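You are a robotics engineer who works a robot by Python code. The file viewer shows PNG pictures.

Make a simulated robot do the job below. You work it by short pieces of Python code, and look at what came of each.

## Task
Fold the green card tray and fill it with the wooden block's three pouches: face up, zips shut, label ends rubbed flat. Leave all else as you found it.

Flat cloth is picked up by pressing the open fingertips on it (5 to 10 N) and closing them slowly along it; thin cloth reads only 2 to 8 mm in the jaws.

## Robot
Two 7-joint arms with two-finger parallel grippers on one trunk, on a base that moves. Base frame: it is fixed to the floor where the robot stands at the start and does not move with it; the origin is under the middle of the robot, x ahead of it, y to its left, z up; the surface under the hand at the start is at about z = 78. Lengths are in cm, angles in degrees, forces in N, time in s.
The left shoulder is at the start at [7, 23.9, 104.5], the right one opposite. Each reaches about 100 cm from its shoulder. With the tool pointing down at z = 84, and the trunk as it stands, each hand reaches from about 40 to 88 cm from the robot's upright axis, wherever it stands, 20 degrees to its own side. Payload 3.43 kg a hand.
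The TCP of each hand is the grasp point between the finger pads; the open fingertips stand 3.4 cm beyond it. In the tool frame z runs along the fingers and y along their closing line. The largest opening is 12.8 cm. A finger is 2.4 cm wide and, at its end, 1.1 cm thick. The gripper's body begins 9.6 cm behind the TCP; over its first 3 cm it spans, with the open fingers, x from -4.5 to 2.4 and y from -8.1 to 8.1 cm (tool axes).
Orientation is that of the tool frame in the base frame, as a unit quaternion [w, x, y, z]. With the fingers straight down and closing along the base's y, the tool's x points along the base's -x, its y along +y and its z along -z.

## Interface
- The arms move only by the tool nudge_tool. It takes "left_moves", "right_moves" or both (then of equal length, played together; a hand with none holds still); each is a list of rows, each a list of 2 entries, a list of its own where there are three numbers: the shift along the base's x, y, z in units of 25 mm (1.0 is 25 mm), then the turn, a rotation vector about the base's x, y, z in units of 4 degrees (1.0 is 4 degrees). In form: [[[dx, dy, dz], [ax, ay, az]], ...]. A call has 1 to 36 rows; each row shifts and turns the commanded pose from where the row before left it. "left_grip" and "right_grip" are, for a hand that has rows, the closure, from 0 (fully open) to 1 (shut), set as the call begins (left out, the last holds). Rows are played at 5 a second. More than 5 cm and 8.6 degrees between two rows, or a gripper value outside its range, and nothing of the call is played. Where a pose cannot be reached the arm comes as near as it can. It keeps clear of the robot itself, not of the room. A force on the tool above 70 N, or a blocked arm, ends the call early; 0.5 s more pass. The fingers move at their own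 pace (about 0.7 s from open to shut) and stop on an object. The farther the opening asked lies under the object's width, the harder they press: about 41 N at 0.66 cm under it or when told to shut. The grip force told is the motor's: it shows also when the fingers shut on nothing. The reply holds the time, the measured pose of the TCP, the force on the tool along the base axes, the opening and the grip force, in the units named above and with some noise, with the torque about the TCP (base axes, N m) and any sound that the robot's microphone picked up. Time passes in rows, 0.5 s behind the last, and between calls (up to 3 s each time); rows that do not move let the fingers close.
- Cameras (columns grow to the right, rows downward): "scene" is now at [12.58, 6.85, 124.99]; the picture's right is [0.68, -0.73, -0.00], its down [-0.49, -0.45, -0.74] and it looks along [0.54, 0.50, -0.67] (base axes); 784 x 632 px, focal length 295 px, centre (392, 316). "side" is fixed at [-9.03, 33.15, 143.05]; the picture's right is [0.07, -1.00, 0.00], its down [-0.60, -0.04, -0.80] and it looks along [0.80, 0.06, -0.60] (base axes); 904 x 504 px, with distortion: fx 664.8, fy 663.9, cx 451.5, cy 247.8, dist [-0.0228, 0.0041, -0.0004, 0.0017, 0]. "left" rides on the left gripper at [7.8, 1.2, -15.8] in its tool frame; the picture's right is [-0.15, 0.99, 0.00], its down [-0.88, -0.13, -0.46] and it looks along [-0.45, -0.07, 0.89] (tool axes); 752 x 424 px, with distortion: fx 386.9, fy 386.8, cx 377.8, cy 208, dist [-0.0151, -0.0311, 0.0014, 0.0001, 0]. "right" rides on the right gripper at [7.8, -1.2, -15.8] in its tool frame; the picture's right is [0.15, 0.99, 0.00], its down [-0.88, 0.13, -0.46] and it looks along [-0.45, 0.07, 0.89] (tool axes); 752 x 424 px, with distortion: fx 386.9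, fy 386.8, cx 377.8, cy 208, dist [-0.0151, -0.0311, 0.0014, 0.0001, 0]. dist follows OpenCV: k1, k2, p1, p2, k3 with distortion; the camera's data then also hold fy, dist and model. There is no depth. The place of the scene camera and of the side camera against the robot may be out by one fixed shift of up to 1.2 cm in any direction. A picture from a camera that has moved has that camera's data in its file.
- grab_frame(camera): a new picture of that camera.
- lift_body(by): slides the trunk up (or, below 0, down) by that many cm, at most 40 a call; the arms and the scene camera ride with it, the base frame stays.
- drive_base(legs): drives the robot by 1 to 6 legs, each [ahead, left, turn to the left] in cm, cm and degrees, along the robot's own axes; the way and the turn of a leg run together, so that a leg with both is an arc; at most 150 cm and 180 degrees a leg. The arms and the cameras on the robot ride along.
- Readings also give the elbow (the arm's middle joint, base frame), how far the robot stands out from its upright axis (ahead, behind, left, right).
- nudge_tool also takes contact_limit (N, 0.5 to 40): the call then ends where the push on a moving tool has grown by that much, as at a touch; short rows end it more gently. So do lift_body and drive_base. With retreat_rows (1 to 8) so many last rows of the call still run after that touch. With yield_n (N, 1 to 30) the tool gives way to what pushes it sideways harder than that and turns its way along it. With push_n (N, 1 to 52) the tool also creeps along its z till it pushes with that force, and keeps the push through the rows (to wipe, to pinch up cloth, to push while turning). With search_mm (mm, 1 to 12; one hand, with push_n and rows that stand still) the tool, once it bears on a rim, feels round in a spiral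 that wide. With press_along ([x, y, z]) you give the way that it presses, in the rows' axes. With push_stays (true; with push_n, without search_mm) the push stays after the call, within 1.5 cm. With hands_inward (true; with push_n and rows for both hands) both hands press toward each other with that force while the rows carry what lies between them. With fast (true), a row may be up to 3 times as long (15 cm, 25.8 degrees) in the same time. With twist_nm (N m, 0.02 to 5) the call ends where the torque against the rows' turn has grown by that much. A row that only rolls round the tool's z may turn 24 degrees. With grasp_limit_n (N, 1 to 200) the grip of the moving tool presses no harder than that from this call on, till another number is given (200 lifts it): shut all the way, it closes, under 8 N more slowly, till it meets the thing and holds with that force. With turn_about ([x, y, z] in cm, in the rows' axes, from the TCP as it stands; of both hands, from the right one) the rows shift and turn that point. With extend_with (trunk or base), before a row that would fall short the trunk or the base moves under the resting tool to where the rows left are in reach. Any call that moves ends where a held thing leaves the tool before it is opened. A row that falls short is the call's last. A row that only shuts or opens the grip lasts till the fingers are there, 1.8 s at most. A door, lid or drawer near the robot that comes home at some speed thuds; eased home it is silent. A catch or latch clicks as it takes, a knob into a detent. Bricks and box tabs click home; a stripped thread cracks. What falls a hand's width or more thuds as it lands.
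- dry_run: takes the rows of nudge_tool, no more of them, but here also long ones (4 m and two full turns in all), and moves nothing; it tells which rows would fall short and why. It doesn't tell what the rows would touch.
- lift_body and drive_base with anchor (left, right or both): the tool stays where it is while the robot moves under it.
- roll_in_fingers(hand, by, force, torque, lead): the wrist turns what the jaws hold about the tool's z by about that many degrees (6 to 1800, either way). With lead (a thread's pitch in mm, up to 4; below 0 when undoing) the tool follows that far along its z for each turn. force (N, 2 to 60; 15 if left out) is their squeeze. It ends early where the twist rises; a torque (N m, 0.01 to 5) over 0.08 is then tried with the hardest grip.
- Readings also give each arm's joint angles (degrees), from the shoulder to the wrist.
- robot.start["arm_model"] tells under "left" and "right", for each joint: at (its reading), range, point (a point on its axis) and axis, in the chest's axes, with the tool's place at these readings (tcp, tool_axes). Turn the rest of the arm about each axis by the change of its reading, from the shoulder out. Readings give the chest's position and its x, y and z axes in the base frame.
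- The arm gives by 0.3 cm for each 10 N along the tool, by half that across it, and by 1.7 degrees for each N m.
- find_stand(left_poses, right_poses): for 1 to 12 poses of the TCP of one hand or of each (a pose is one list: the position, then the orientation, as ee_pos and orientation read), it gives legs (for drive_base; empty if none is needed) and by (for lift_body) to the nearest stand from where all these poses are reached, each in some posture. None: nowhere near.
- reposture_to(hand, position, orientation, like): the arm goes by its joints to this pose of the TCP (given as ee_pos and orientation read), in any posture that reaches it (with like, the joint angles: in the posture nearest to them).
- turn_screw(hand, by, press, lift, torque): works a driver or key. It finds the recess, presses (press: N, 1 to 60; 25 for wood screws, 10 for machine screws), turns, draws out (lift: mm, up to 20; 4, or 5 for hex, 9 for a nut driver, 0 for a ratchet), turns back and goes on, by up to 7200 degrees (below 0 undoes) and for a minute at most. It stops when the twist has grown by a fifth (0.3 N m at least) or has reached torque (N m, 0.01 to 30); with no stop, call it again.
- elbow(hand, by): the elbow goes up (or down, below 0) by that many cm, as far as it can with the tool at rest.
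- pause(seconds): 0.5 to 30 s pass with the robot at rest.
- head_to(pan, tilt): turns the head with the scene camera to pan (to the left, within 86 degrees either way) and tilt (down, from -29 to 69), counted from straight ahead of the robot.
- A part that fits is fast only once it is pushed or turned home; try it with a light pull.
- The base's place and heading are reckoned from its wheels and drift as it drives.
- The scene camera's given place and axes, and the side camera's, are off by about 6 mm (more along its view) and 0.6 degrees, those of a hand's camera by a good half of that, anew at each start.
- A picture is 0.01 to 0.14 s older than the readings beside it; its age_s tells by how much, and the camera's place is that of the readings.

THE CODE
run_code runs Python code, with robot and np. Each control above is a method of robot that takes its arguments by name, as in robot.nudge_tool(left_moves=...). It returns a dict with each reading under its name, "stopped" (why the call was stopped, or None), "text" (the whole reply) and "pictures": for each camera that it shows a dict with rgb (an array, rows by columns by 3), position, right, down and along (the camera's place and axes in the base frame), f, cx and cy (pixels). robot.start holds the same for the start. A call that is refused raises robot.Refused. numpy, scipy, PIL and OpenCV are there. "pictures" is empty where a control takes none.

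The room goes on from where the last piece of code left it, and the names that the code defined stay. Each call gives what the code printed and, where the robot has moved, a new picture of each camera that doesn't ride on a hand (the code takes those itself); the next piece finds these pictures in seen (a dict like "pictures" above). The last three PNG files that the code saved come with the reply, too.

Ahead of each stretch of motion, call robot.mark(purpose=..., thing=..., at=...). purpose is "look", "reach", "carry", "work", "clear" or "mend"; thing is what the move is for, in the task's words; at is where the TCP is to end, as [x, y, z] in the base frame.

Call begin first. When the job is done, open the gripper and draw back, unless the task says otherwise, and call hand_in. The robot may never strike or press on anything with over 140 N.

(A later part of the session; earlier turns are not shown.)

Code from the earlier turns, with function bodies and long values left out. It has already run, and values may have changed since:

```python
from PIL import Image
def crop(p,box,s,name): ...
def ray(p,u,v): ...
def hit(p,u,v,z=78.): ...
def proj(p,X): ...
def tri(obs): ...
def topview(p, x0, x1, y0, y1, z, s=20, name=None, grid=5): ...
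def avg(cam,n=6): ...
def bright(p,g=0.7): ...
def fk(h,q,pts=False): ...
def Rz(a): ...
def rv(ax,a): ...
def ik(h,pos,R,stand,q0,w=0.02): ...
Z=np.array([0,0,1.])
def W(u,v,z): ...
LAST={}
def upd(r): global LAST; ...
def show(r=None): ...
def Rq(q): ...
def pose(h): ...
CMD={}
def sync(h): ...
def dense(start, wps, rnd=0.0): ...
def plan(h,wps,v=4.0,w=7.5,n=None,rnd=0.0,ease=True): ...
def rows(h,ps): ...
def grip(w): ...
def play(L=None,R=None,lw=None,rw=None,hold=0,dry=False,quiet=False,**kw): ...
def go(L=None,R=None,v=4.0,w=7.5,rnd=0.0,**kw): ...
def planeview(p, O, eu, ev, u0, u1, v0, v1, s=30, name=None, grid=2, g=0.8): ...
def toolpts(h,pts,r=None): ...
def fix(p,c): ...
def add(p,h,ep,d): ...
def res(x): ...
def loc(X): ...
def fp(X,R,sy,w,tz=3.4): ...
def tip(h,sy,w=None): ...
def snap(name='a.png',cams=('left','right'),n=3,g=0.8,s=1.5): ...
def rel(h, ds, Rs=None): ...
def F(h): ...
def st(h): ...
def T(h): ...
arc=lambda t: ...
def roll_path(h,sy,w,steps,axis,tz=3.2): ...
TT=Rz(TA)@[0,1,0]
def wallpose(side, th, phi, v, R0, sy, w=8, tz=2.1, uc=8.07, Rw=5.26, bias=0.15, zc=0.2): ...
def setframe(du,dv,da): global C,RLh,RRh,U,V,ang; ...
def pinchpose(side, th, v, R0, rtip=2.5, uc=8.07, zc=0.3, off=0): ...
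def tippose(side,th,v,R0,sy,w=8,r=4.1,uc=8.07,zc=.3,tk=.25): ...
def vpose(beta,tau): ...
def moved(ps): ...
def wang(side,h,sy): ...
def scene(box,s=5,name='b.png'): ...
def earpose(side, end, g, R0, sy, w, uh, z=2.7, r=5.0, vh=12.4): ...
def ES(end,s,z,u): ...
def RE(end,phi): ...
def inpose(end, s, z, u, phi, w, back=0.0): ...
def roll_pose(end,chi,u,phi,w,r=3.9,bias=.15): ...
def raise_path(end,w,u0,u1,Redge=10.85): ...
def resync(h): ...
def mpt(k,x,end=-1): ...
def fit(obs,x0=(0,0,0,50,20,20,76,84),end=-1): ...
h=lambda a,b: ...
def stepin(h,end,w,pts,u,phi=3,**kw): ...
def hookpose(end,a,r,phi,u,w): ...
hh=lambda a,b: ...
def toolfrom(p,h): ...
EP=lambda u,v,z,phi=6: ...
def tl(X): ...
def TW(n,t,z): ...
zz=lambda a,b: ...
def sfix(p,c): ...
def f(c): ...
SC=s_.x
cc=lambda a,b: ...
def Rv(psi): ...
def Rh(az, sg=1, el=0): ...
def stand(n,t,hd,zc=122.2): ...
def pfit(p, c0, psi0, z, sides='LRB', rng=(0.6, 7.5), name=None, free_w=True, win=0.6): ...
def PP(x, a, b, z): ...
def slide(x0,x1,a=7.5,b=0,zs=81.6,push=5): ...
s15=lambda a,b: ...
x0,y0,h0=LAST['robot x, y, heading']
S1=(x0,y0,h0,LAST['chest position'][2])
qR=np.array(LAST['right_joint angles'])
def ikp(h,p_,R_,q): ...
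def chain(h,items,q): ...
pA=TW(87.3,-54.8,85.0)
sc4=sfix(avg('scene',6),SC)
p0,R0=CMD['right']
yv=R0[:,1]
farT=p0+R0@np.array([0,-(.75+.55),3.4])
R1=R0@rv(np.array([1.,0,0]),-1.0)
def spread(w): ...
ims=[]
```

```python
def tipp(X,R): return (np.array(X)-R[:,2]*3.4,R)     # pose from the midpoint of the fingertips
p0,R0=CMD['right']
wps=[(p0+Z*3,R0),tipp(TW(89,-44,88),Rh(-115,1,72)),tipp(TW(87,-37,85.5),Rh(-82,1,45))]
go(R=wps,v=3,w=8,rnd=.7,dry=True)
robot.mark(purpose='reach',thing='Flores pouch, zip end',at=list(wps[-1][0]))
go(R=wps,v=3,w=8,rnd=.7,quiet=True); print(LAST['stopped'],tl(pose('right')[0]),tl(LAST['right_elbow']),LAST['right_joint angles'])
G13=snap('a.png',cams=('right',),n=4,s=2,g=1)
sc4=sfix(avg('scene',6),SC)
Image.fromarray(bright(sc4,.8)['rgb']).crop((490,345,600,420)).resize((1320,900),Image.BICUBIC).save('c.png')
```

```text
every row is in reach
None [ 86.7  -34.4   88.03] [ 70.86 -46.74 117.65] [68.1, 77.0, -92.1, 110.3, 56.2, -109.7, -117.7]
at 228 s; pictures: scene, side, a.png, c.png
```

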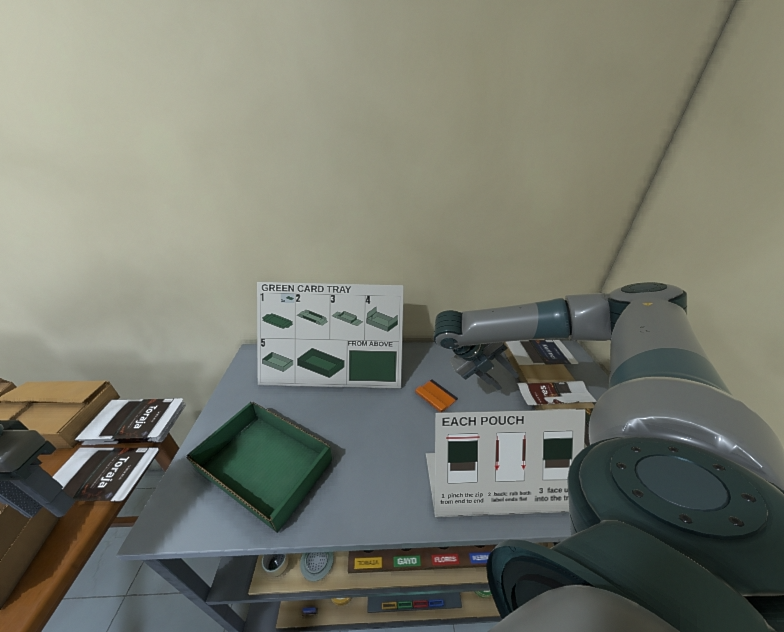

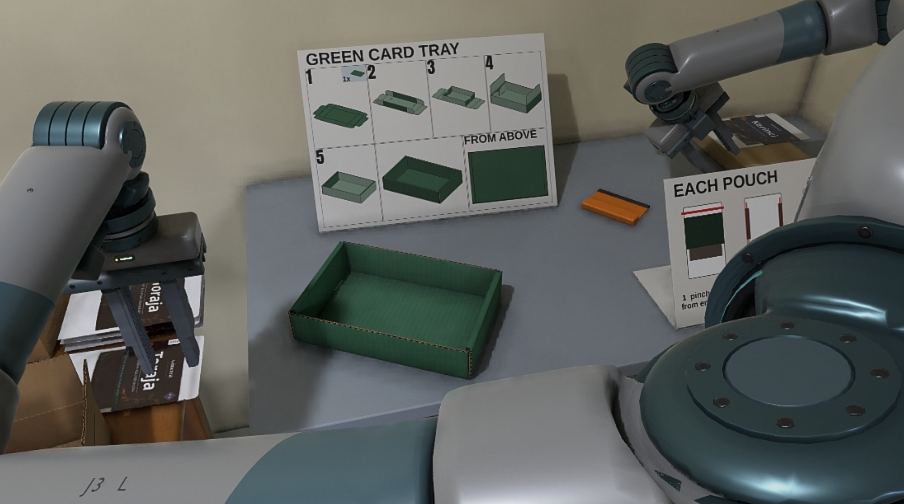

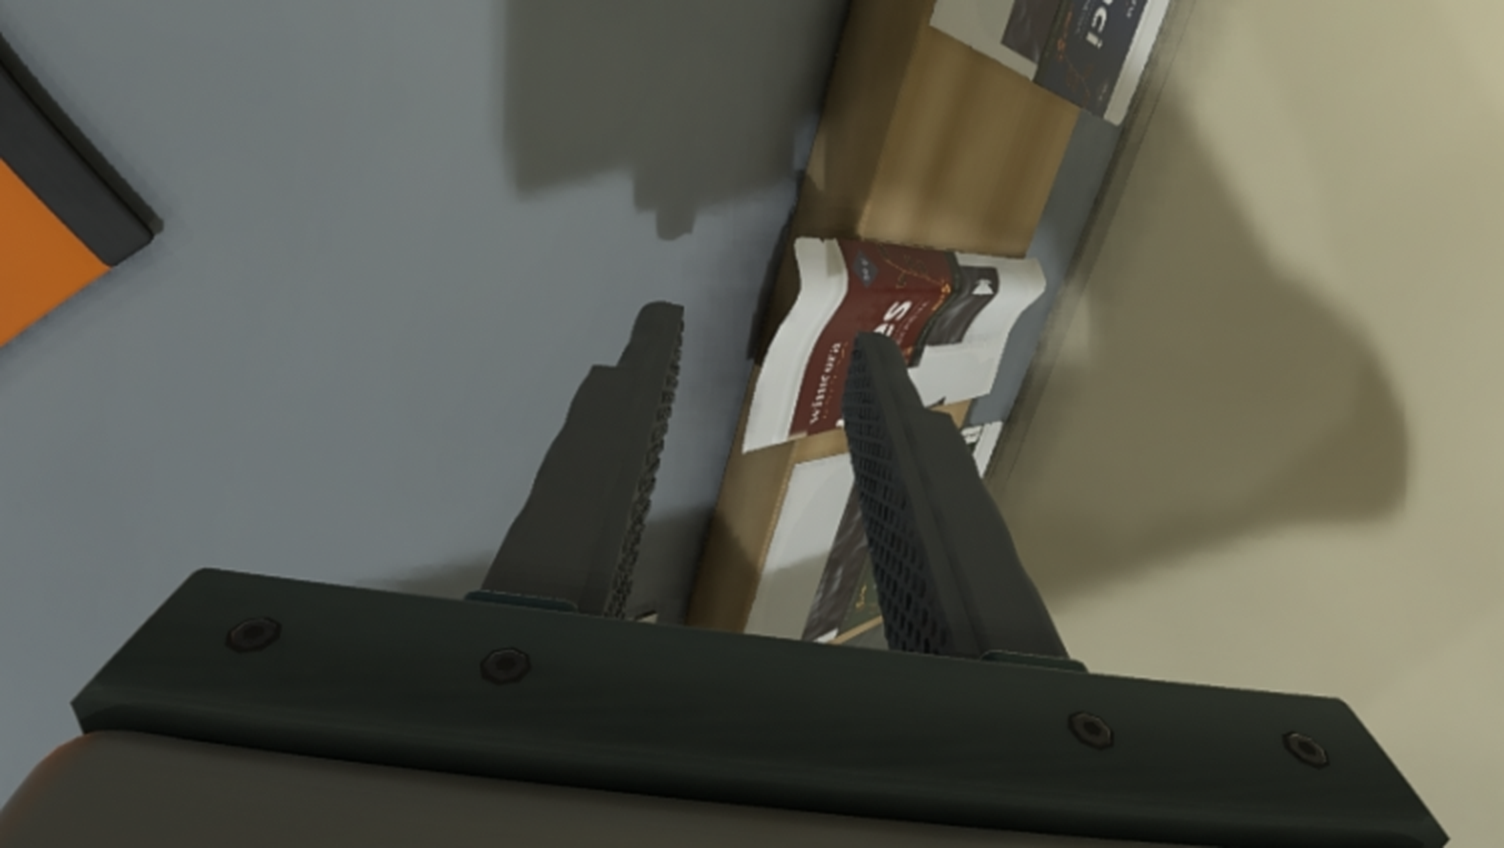

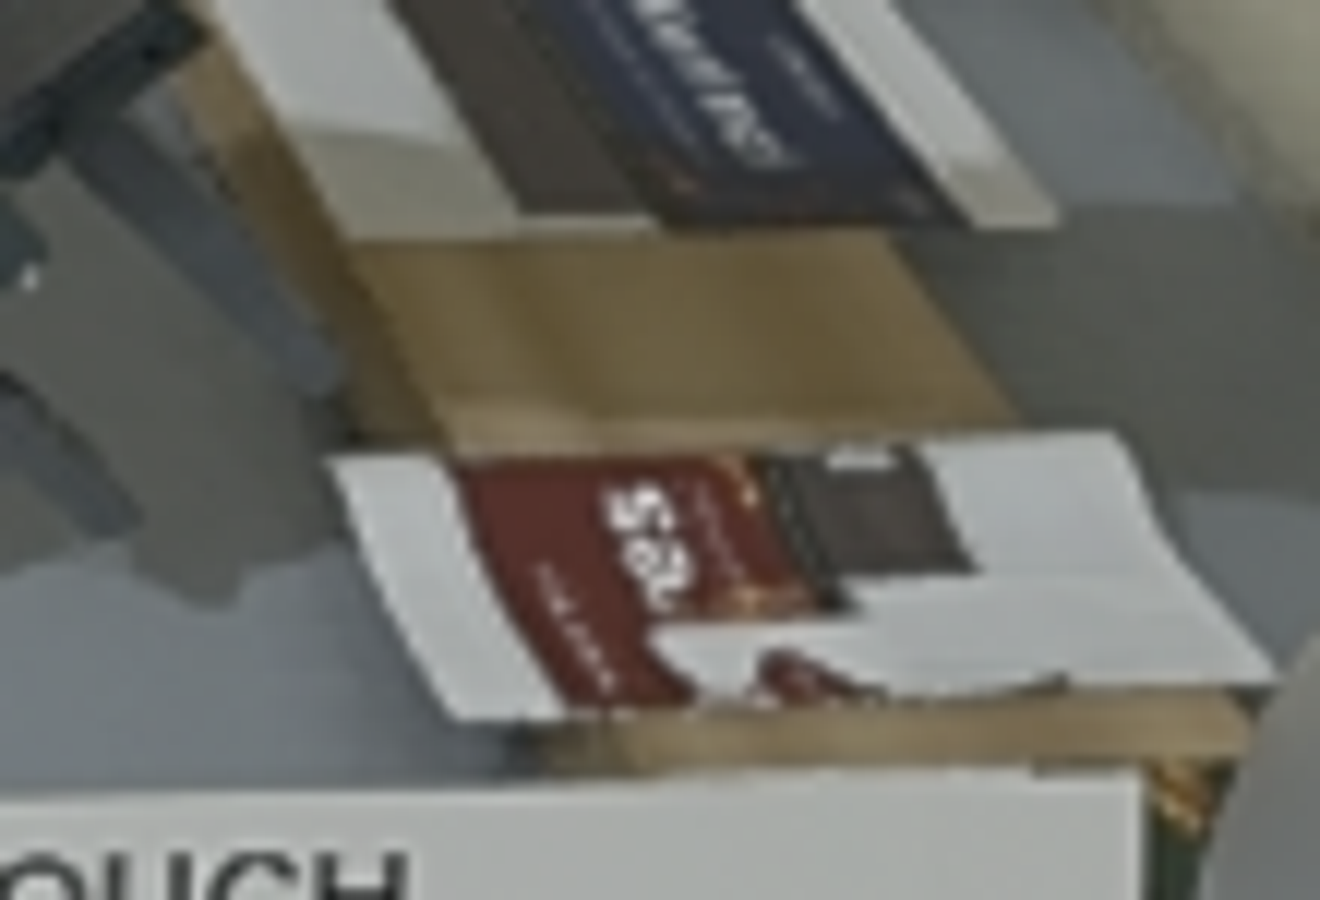

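```python
a13=G13['right']
for nm,uv,zs in [('far corner',(797,240),(81.6,82.2)),('crest',(801,290),(82.3,82.8)),('valley',(757,380),(81.6,82)),('near corner',(743,452),(81.6,82)),('label far',(838,240),(81.6,)),('label near',(790,437),(81.6,)),('foot far',(1035,258),(81.6,)),('foot near',(990,393),(81.6,)),('block edge',(862,235),(81.5,)),('block edge',(790,465),(81.5,)),('ker foot corner',(930,27),(81.6,))]:
    print(nm,[tl(hit(a13,*hh(*uv),z_)) for z_ in zs])
Image.fromarray(bright(a13,.9)['rgb']).crop((350,100,540,250)).resize((1330,1050),Image.LANCZOS).save('a.png')
```

```text
far corner [array([ 89.55, -41.88,  81.6 ]), array([ 89.67, -41.16,  82.2 ])]
crest [array([ 88.02, -41.94,  82.3 ]), array([ 88.17, -41.31,  82.8 ])]
valley [array([ 84.41, -41.78,  81.6 ]), array([ 84.61, -41.3 ,  82.  ])]
near corner [array([ 81.46, -42.09,  81.6 ]), array([ 81.73, -41.6 ,  82.  ])]
label far [array([ 89.71, -44.09,  81.6 ])]
label near [array([ 81.76, -44.68,  81.6 ])]
foot far [array([ 90.04, -60.64,  81.6 ])]
foot near [array([ 82.4 , -61.45,  81.6 ])]
block edge [array([ 89.99, -45.55,  81.5 ])]
block edge [array([ 80.34, -45.37,  81.5 ])]
ker foot corner [array([ 97.28, -45.73,  81.6 ])]
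at 228 s; pictures: a.png
```

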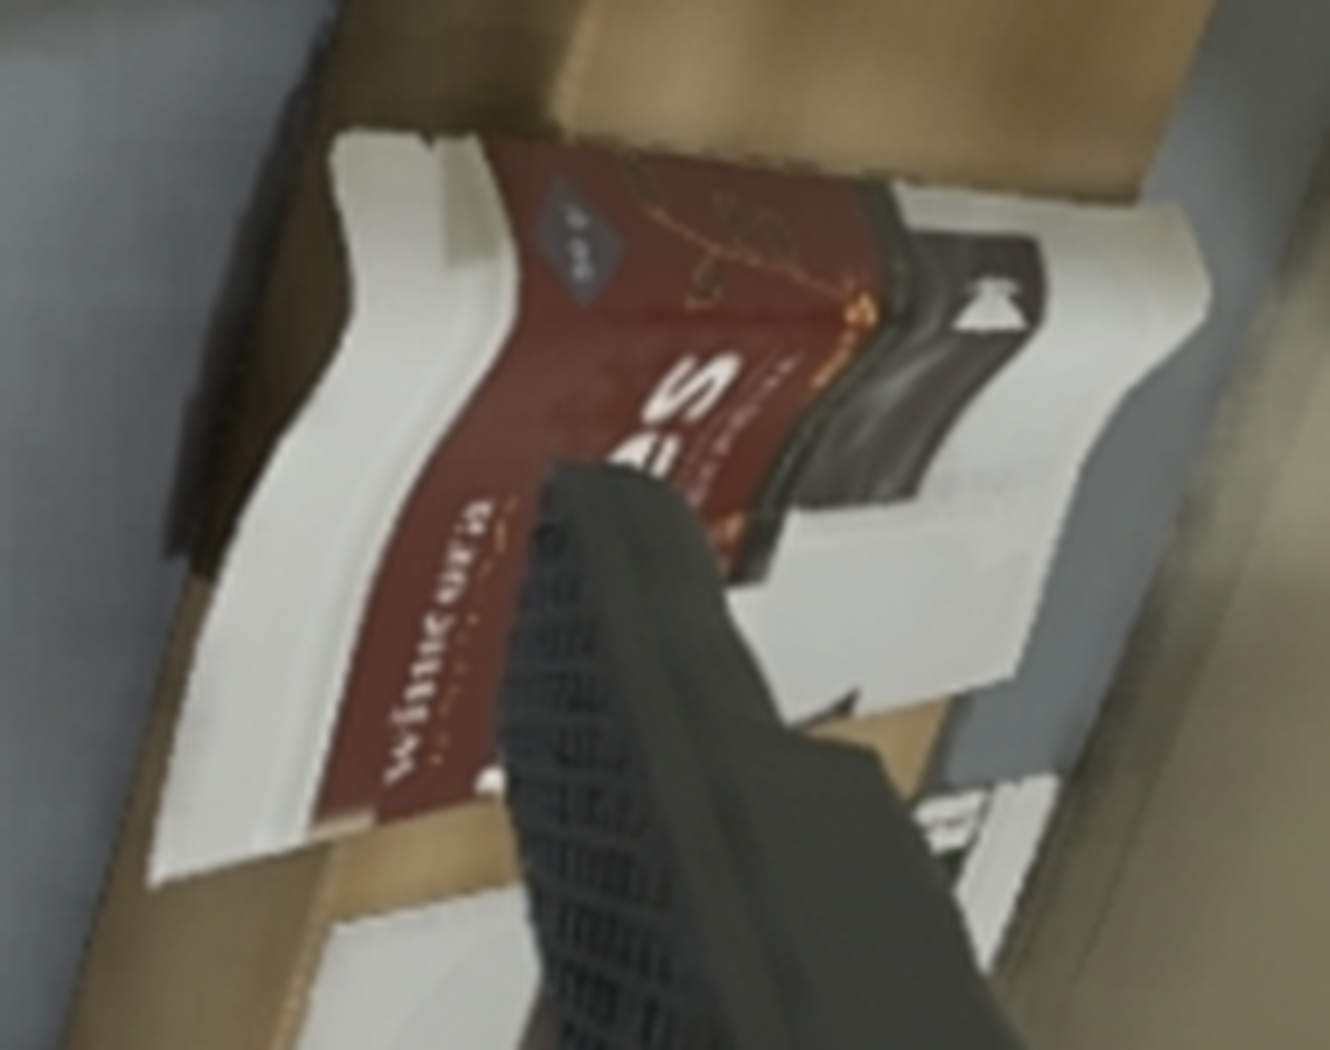

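```python
Rp=Rh(-88,1,40)
wps=[tipp(TW(86.6,-39.5,82.4),Rp),tipp(TW(86.5,-41.5,81.8),Rp),tipp(TW(86.5,-44.0,81.7),Rp)]
go(R=wps,v=1.8,w=4,rnd=.3,dry=True)
go(R=wps,v=1.8,w=4,rnd=.3,rw=3.0,quiet=True); print(LAST['stopped'],tl(tip('right',0)),F('right'),tl(LAST['right_elbow']),LAST['right_joint angles'])
G14=snap('a.png',cams=('right',),n=3,s=2,g=.9)
Image.fromarray(bright(avg('scene',4),.8)['rgb']).crop((490,345,600,420)).resize((1320,900),Image.BICUBIC).save('c.png')
```

```text
every row is in reach
None [ 86.63 -44.04  81.71] [ 0.51 -0.8   1.  ] [ 69.56 -48.02 116.45] [62.4, 78.5, -94.5, 102.6, 53.6, -105.0, -116.3]
at 233 s; pictures: scene, side, a.png, c.png
```

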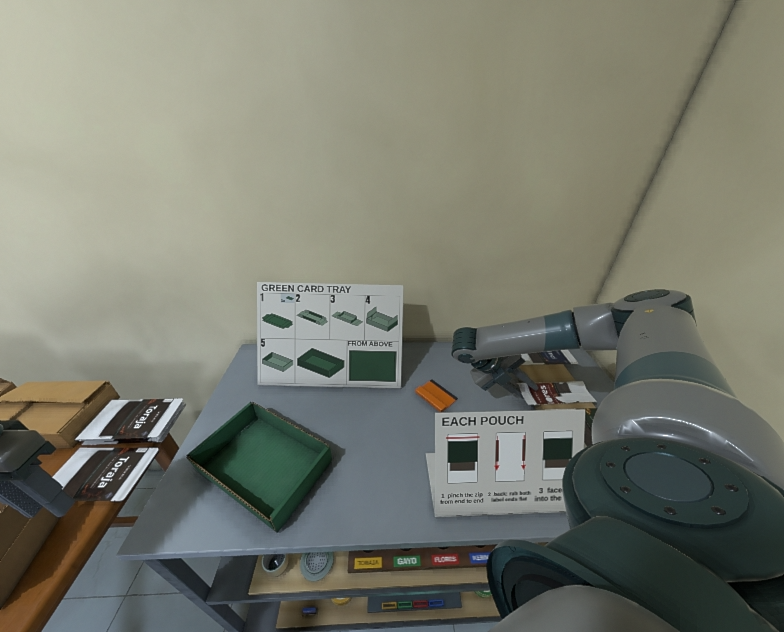

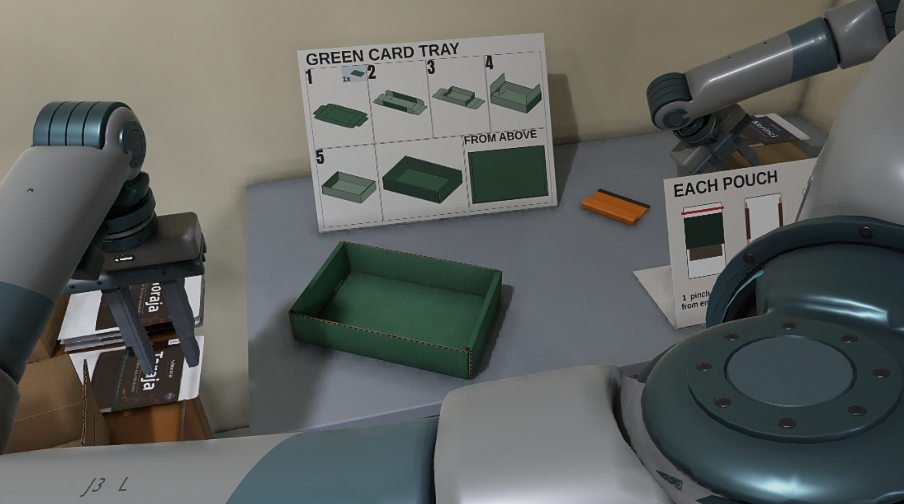

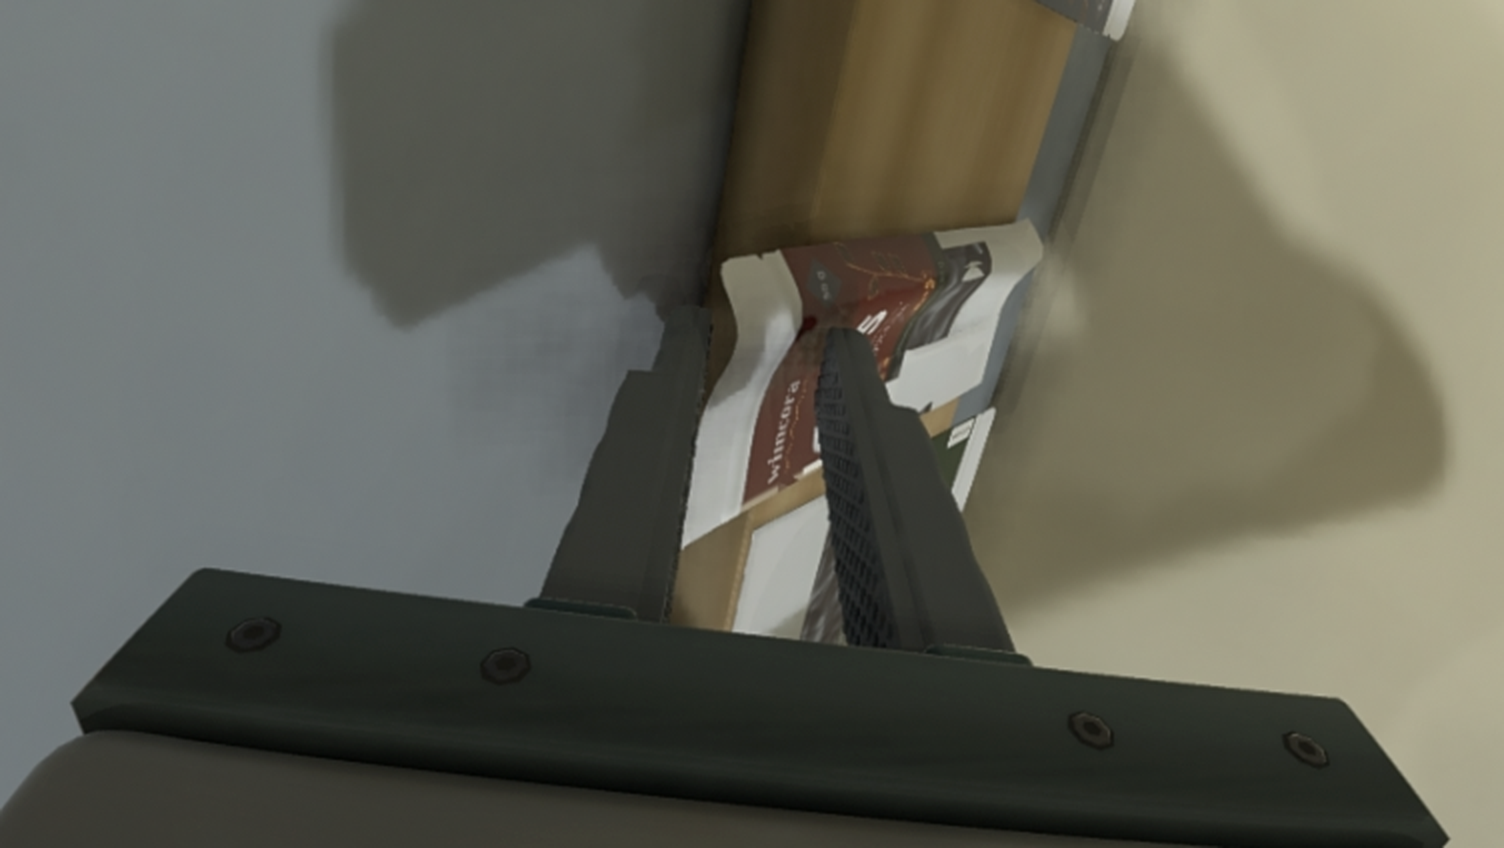

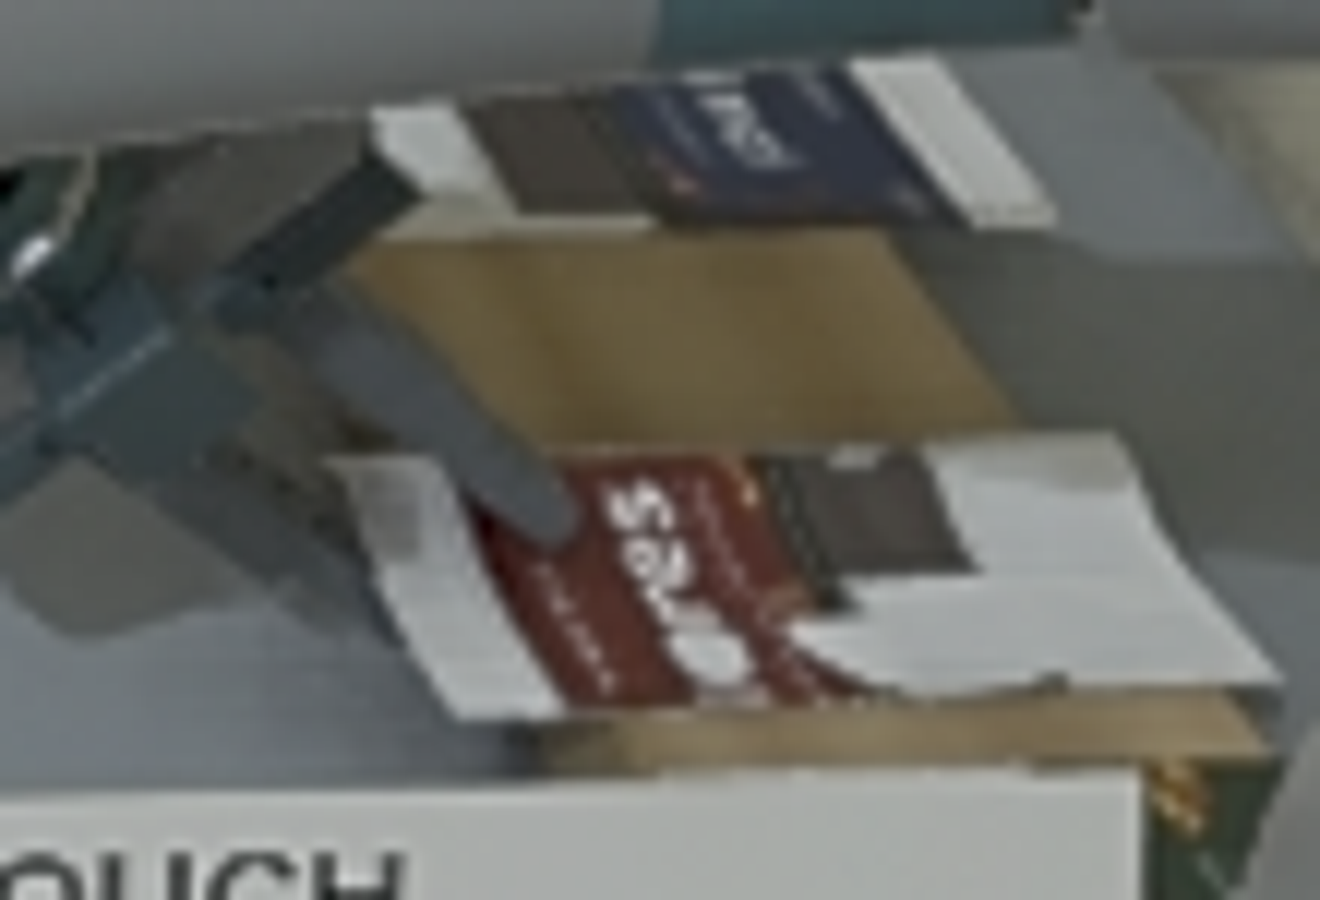

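```python
M=TW(86.5,-44.1,81.7)
play(R=[tipp(M+Z*dz-TT*dt,Rp) for dz,dt in ((.3,.1),(.7,.2),(1.1,.3),(1.4,.3))],rw=0,grasp_limit_n=25,quiet=True); print(LAST['right_gripper_width'],LAST['right_grip_force'],F('right'))
G15=snap('a.png',cams=('right',),n=2,s=1.5,g=.9)
if LAST['right_grip_force']>10:
    wps=[tipp(TW(86.5,-45.5,88),Rh(-88,1,42)),tipp(TW(86.5,-47,94),Rh(-88,1,55)),tipp(TW(86.5,-47,99),Rh(-88,1,75)),tipp(TW(86.5,-45,102),Rh(-88,1,89.9))]
    robot.mark(purpose='carry',thing='Flores pouch',at=list(wps[-1][0]))
    go(R=wps,v=2.5,w=6,rnd=.7,quiet=True); print(LAST['stopped'],LAST['right_gripper_width'],LAST['right_grip_force'],F('right'),LAST['right_joint angles'])
G16=snap('b.png',cams=('right',),n=3,s=2,g=.9)
Image.fromarray(bright(avg('scene',4),.8)['rgb']).crop((490,270,640,420)).resize((1200,1200),Image.BICUBIC).save('c.png')
```

```text
0.01 6.9 [ 0.29 -1.17 -0.2 ]
at 238 s; pictures: scene, side, a.png, b.png, c.png
```

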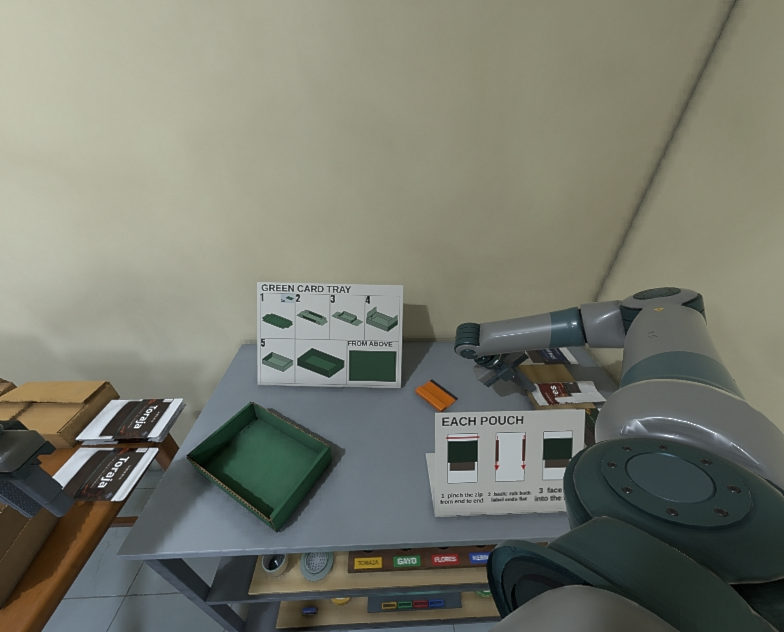

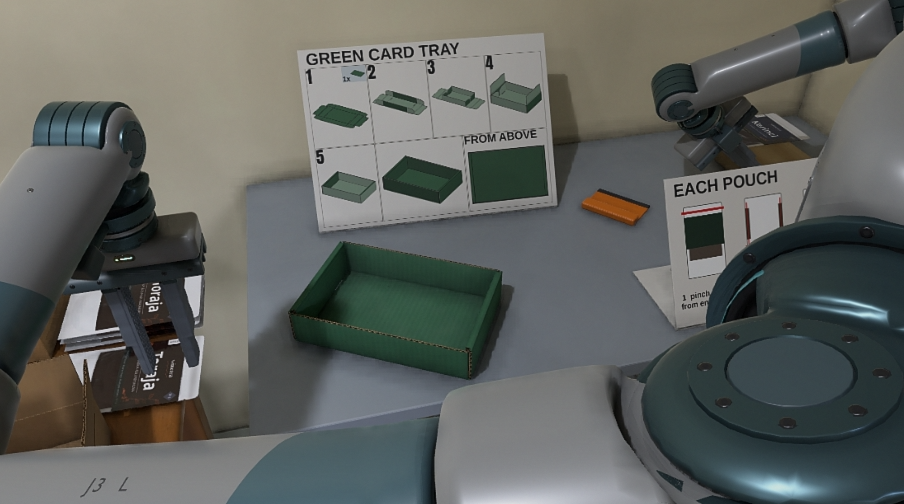

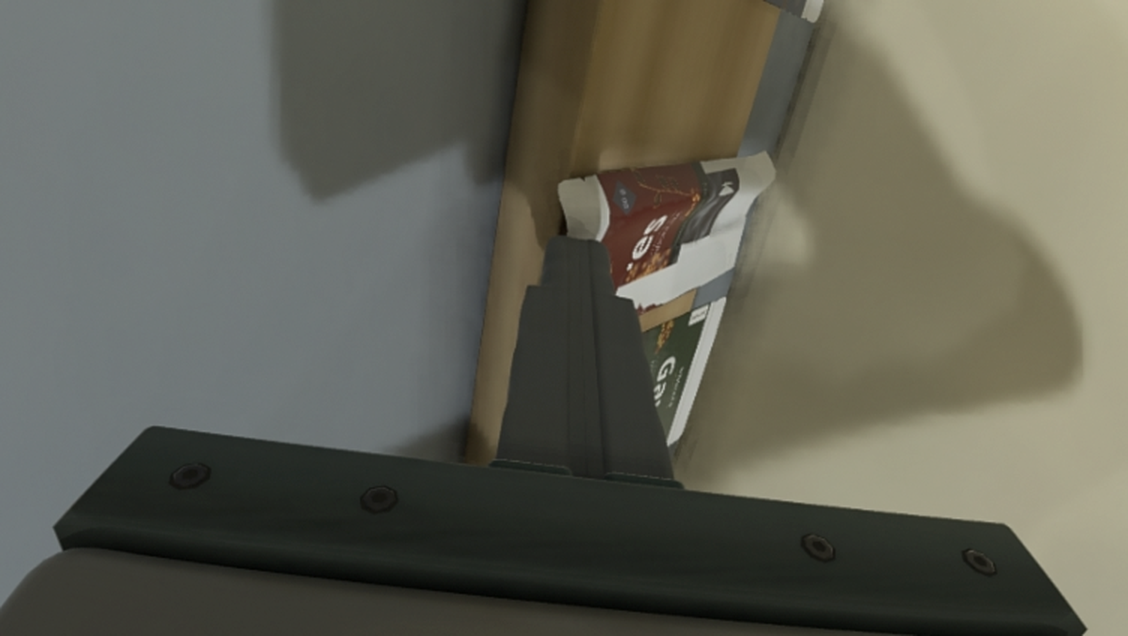

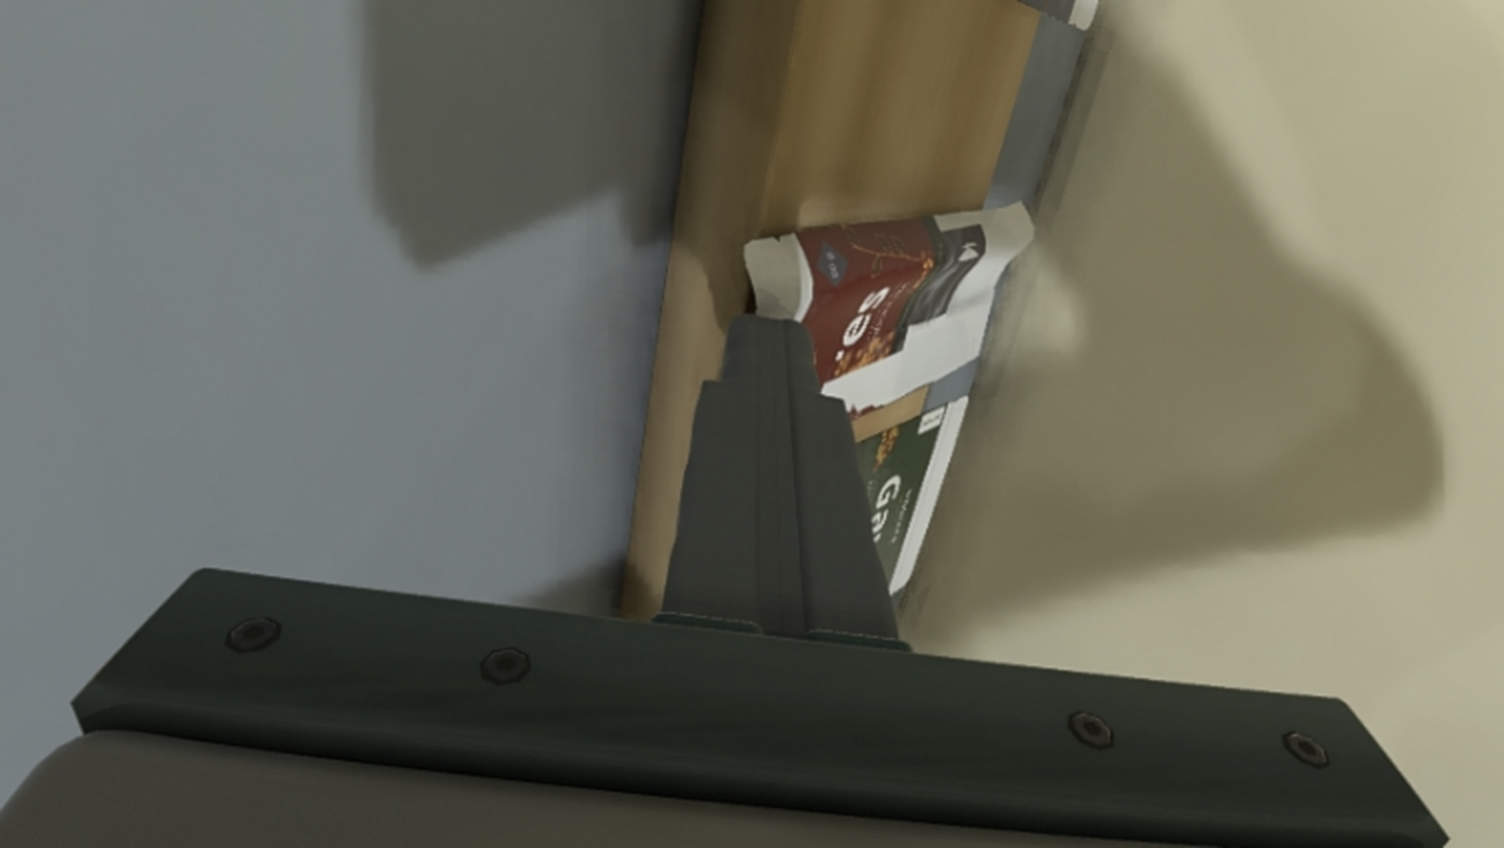

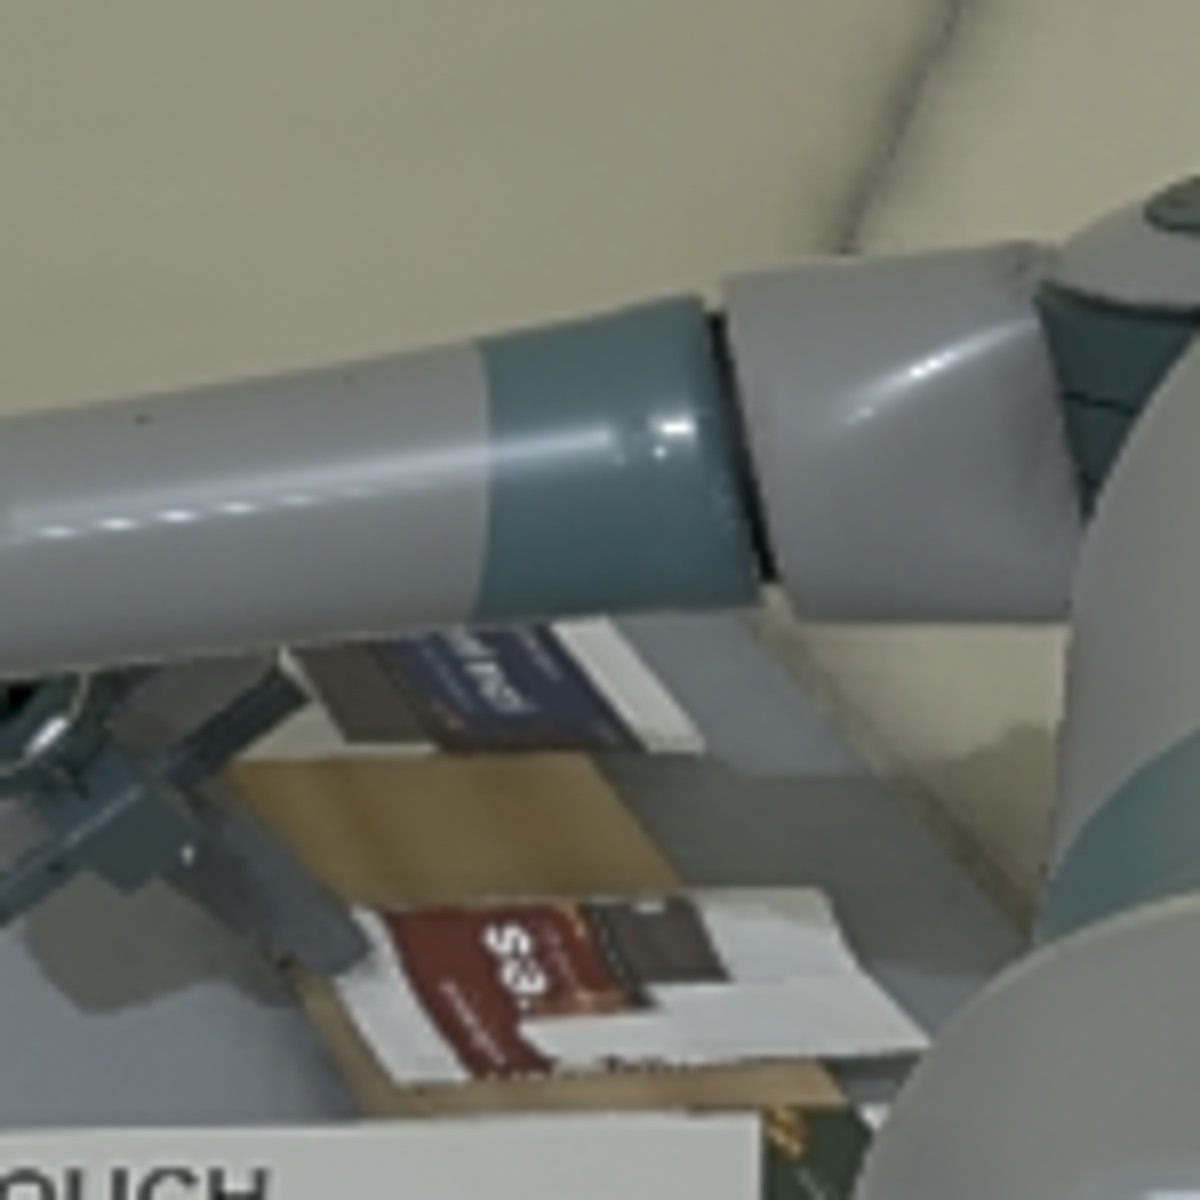

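```python
robot.mark(purpose='mend',thing='Flores pouch, overhang restored',at=list(tipp(TW(86.5,-40,82.0),Rp)[0]))
go(R=[tipp(TW(86.5,-40.0,82.2),Rp)],v=1.2,quiet=True); print(LAST['right_gripper_width'],LAST['right_grip_force'],F('right'))
G16=snap('b.png',cams=('right',),n=3,s=2,g=.9)
Image.fromarray(bright(avg('scene',4),.8)['rgb']).crop((490,345,610,420)).resize((1440,900),Image.BICUBIC).save('c.png')
```

```text
0.01 7.1 [-0.68  1.07  0.3 ]
at 239 s; pictures: scene, side, b.png, c.png
```

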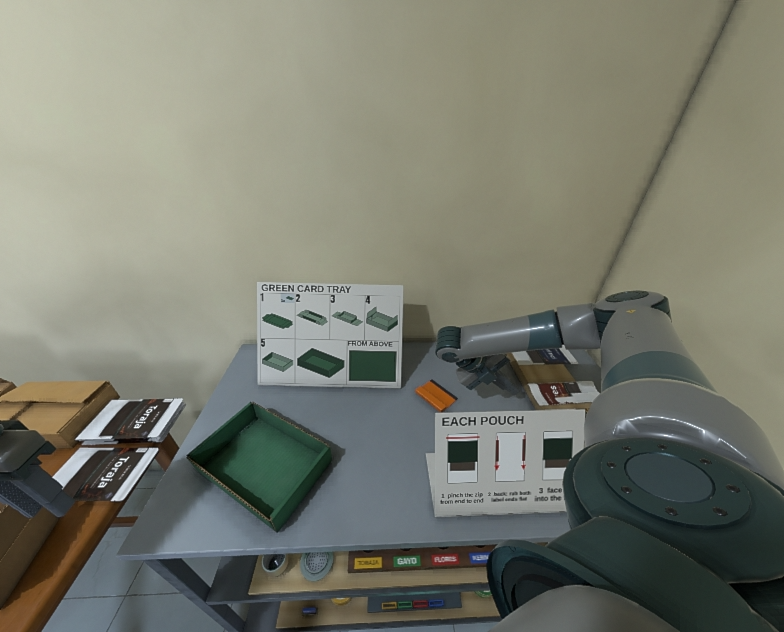

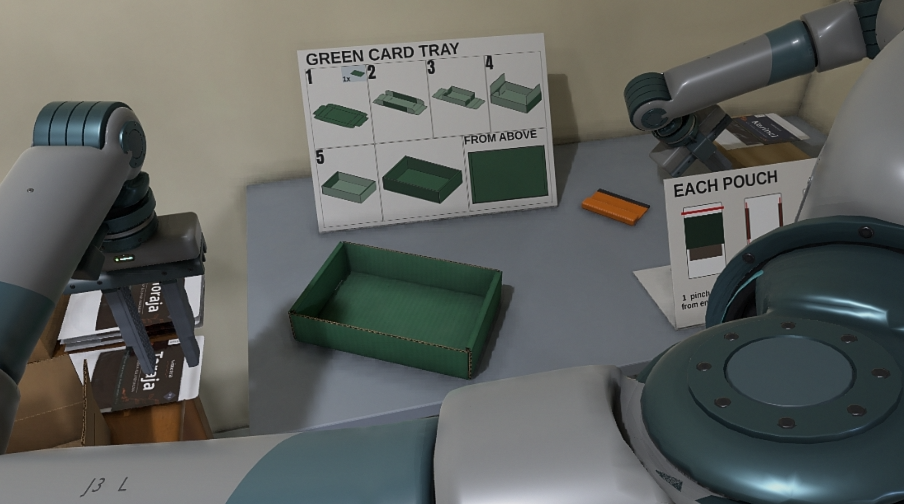

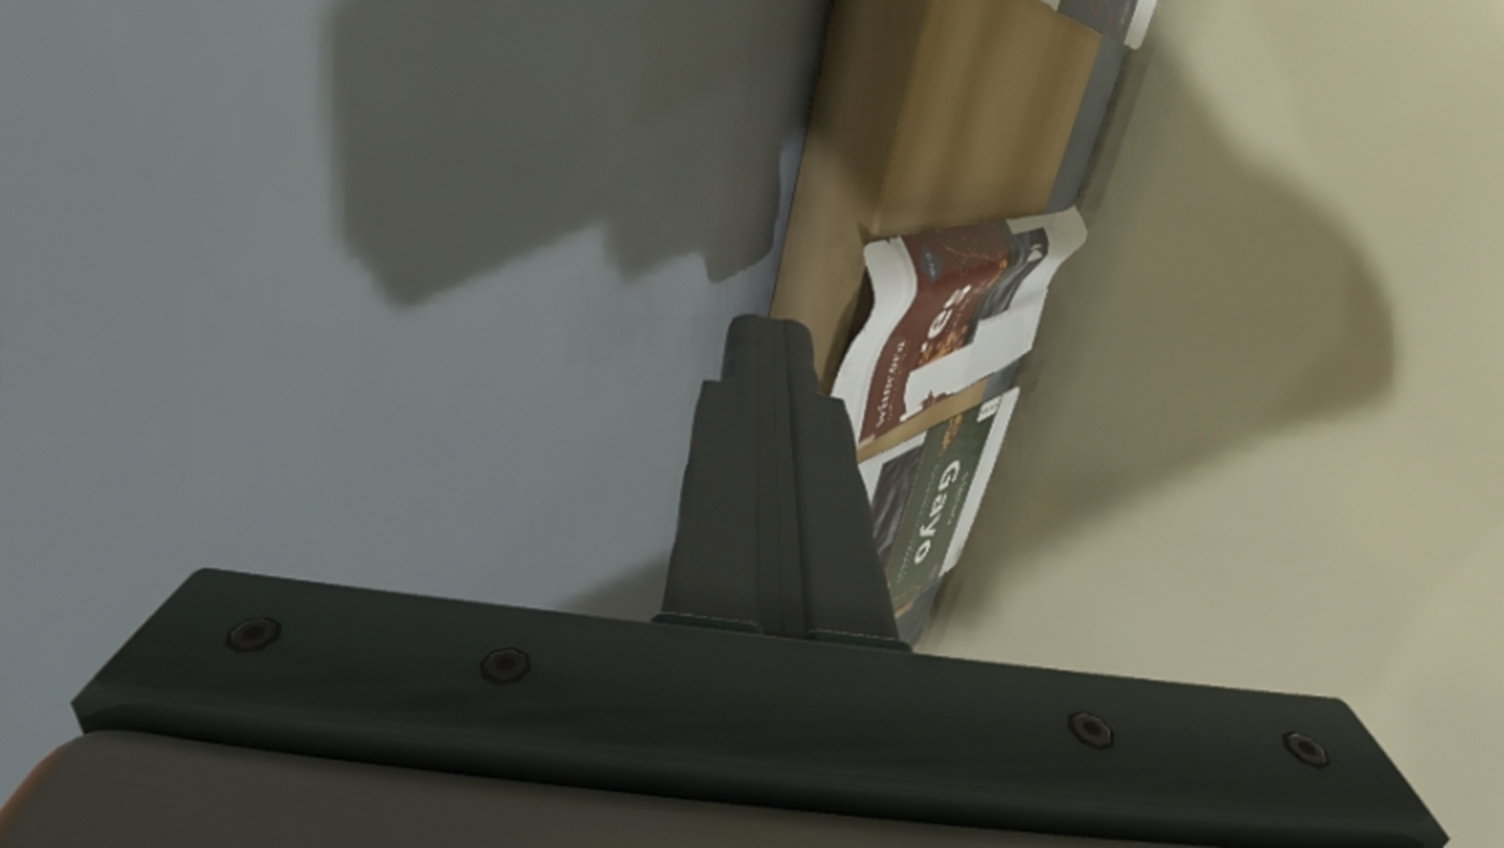

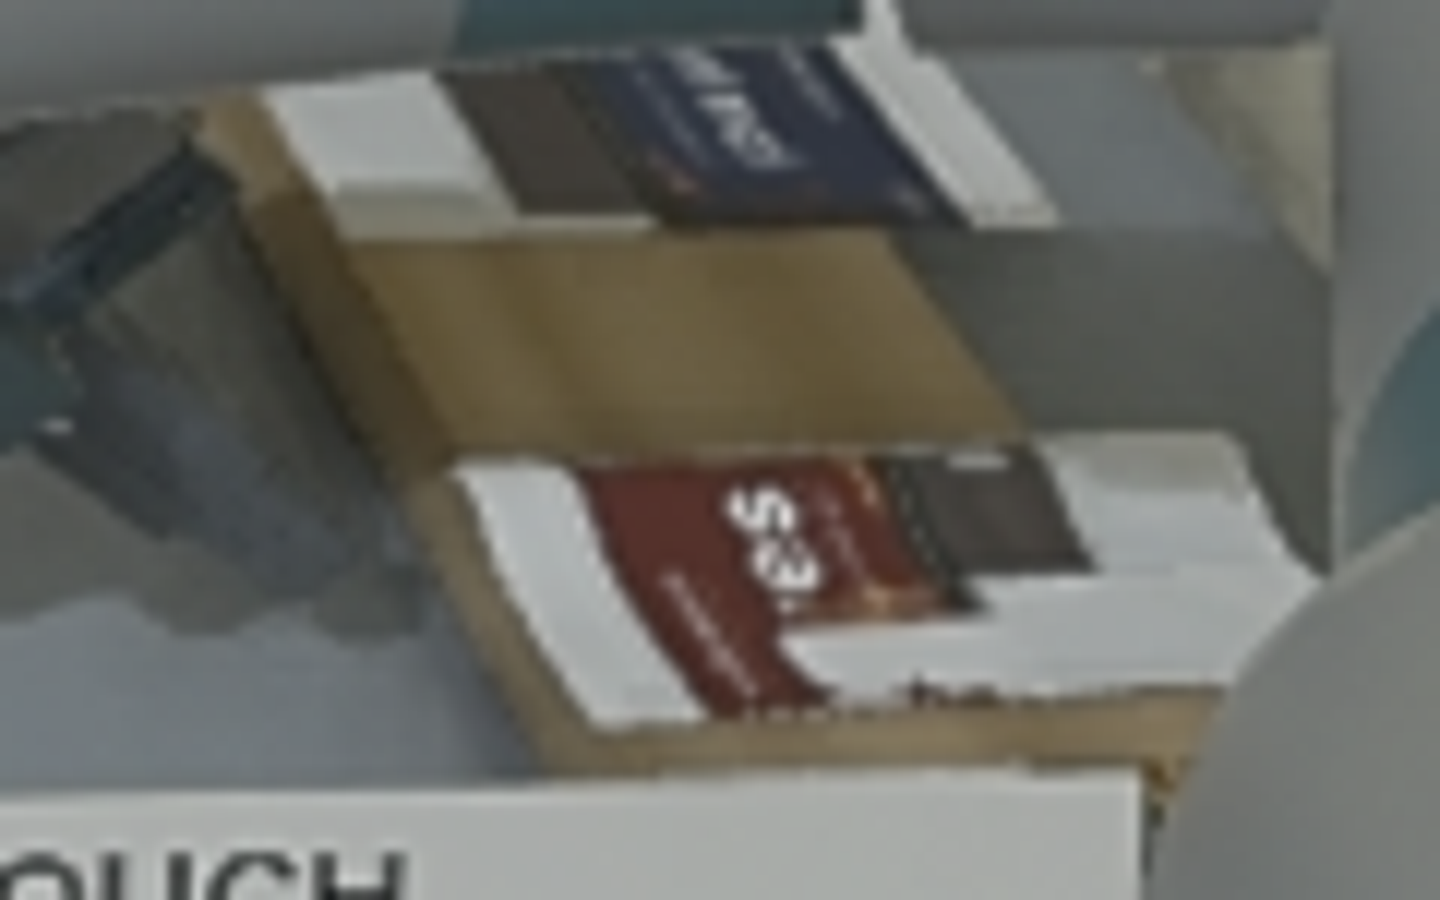

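```python
Rq_=Rh(-88,1,55)
def lowc(X,R): return (np.array(X)-R@np.array([0,-.8,3.4]),R)
wps=[lowc(TW(86.6,-42,84.5),Rh(-88,1,45)),lowc(TW(86.8,-50.8,84.2),Rq_),lowc(TW(86.8,-51,83.2),Rq_)]
robot.mark(purpose='mend',thing='Flores pouch, overhang restored',at=list(lowc(TW(86.8,-46.2,81.6),Rq_)[0]))
go(R=wps,v=2.5,rnd=.4,quiet=True)
play(R=[lowc(TW(86.8,-51,z_),Rq_) for z_ in (82.5,82,81.7,81.5,81.3,81.1,80.9)],contact_limit=2.5,quiet=True); print(LAST['stopped'],tl(tip('right',0)),F('right'))
G17=snap('a.png',cams=('right',),n=2,s=2,g=.9)
Image.fromarray(bright(avg('scene',3),.8)['rgb']).crop((490,345,610,420)).resize((1440,900),Image.BICUBIC).save('c.png')
```

```text
stopped in row 5 (right hand): the force on the tool changed by as much as was asked; the commanded pose now lies on the row's line, as far along as the tool got [ 86.97 -51.51  82.24] [0.75 0.29 3.1 ]
at 244 s; pictures: scene, side, a.png, c.png
```

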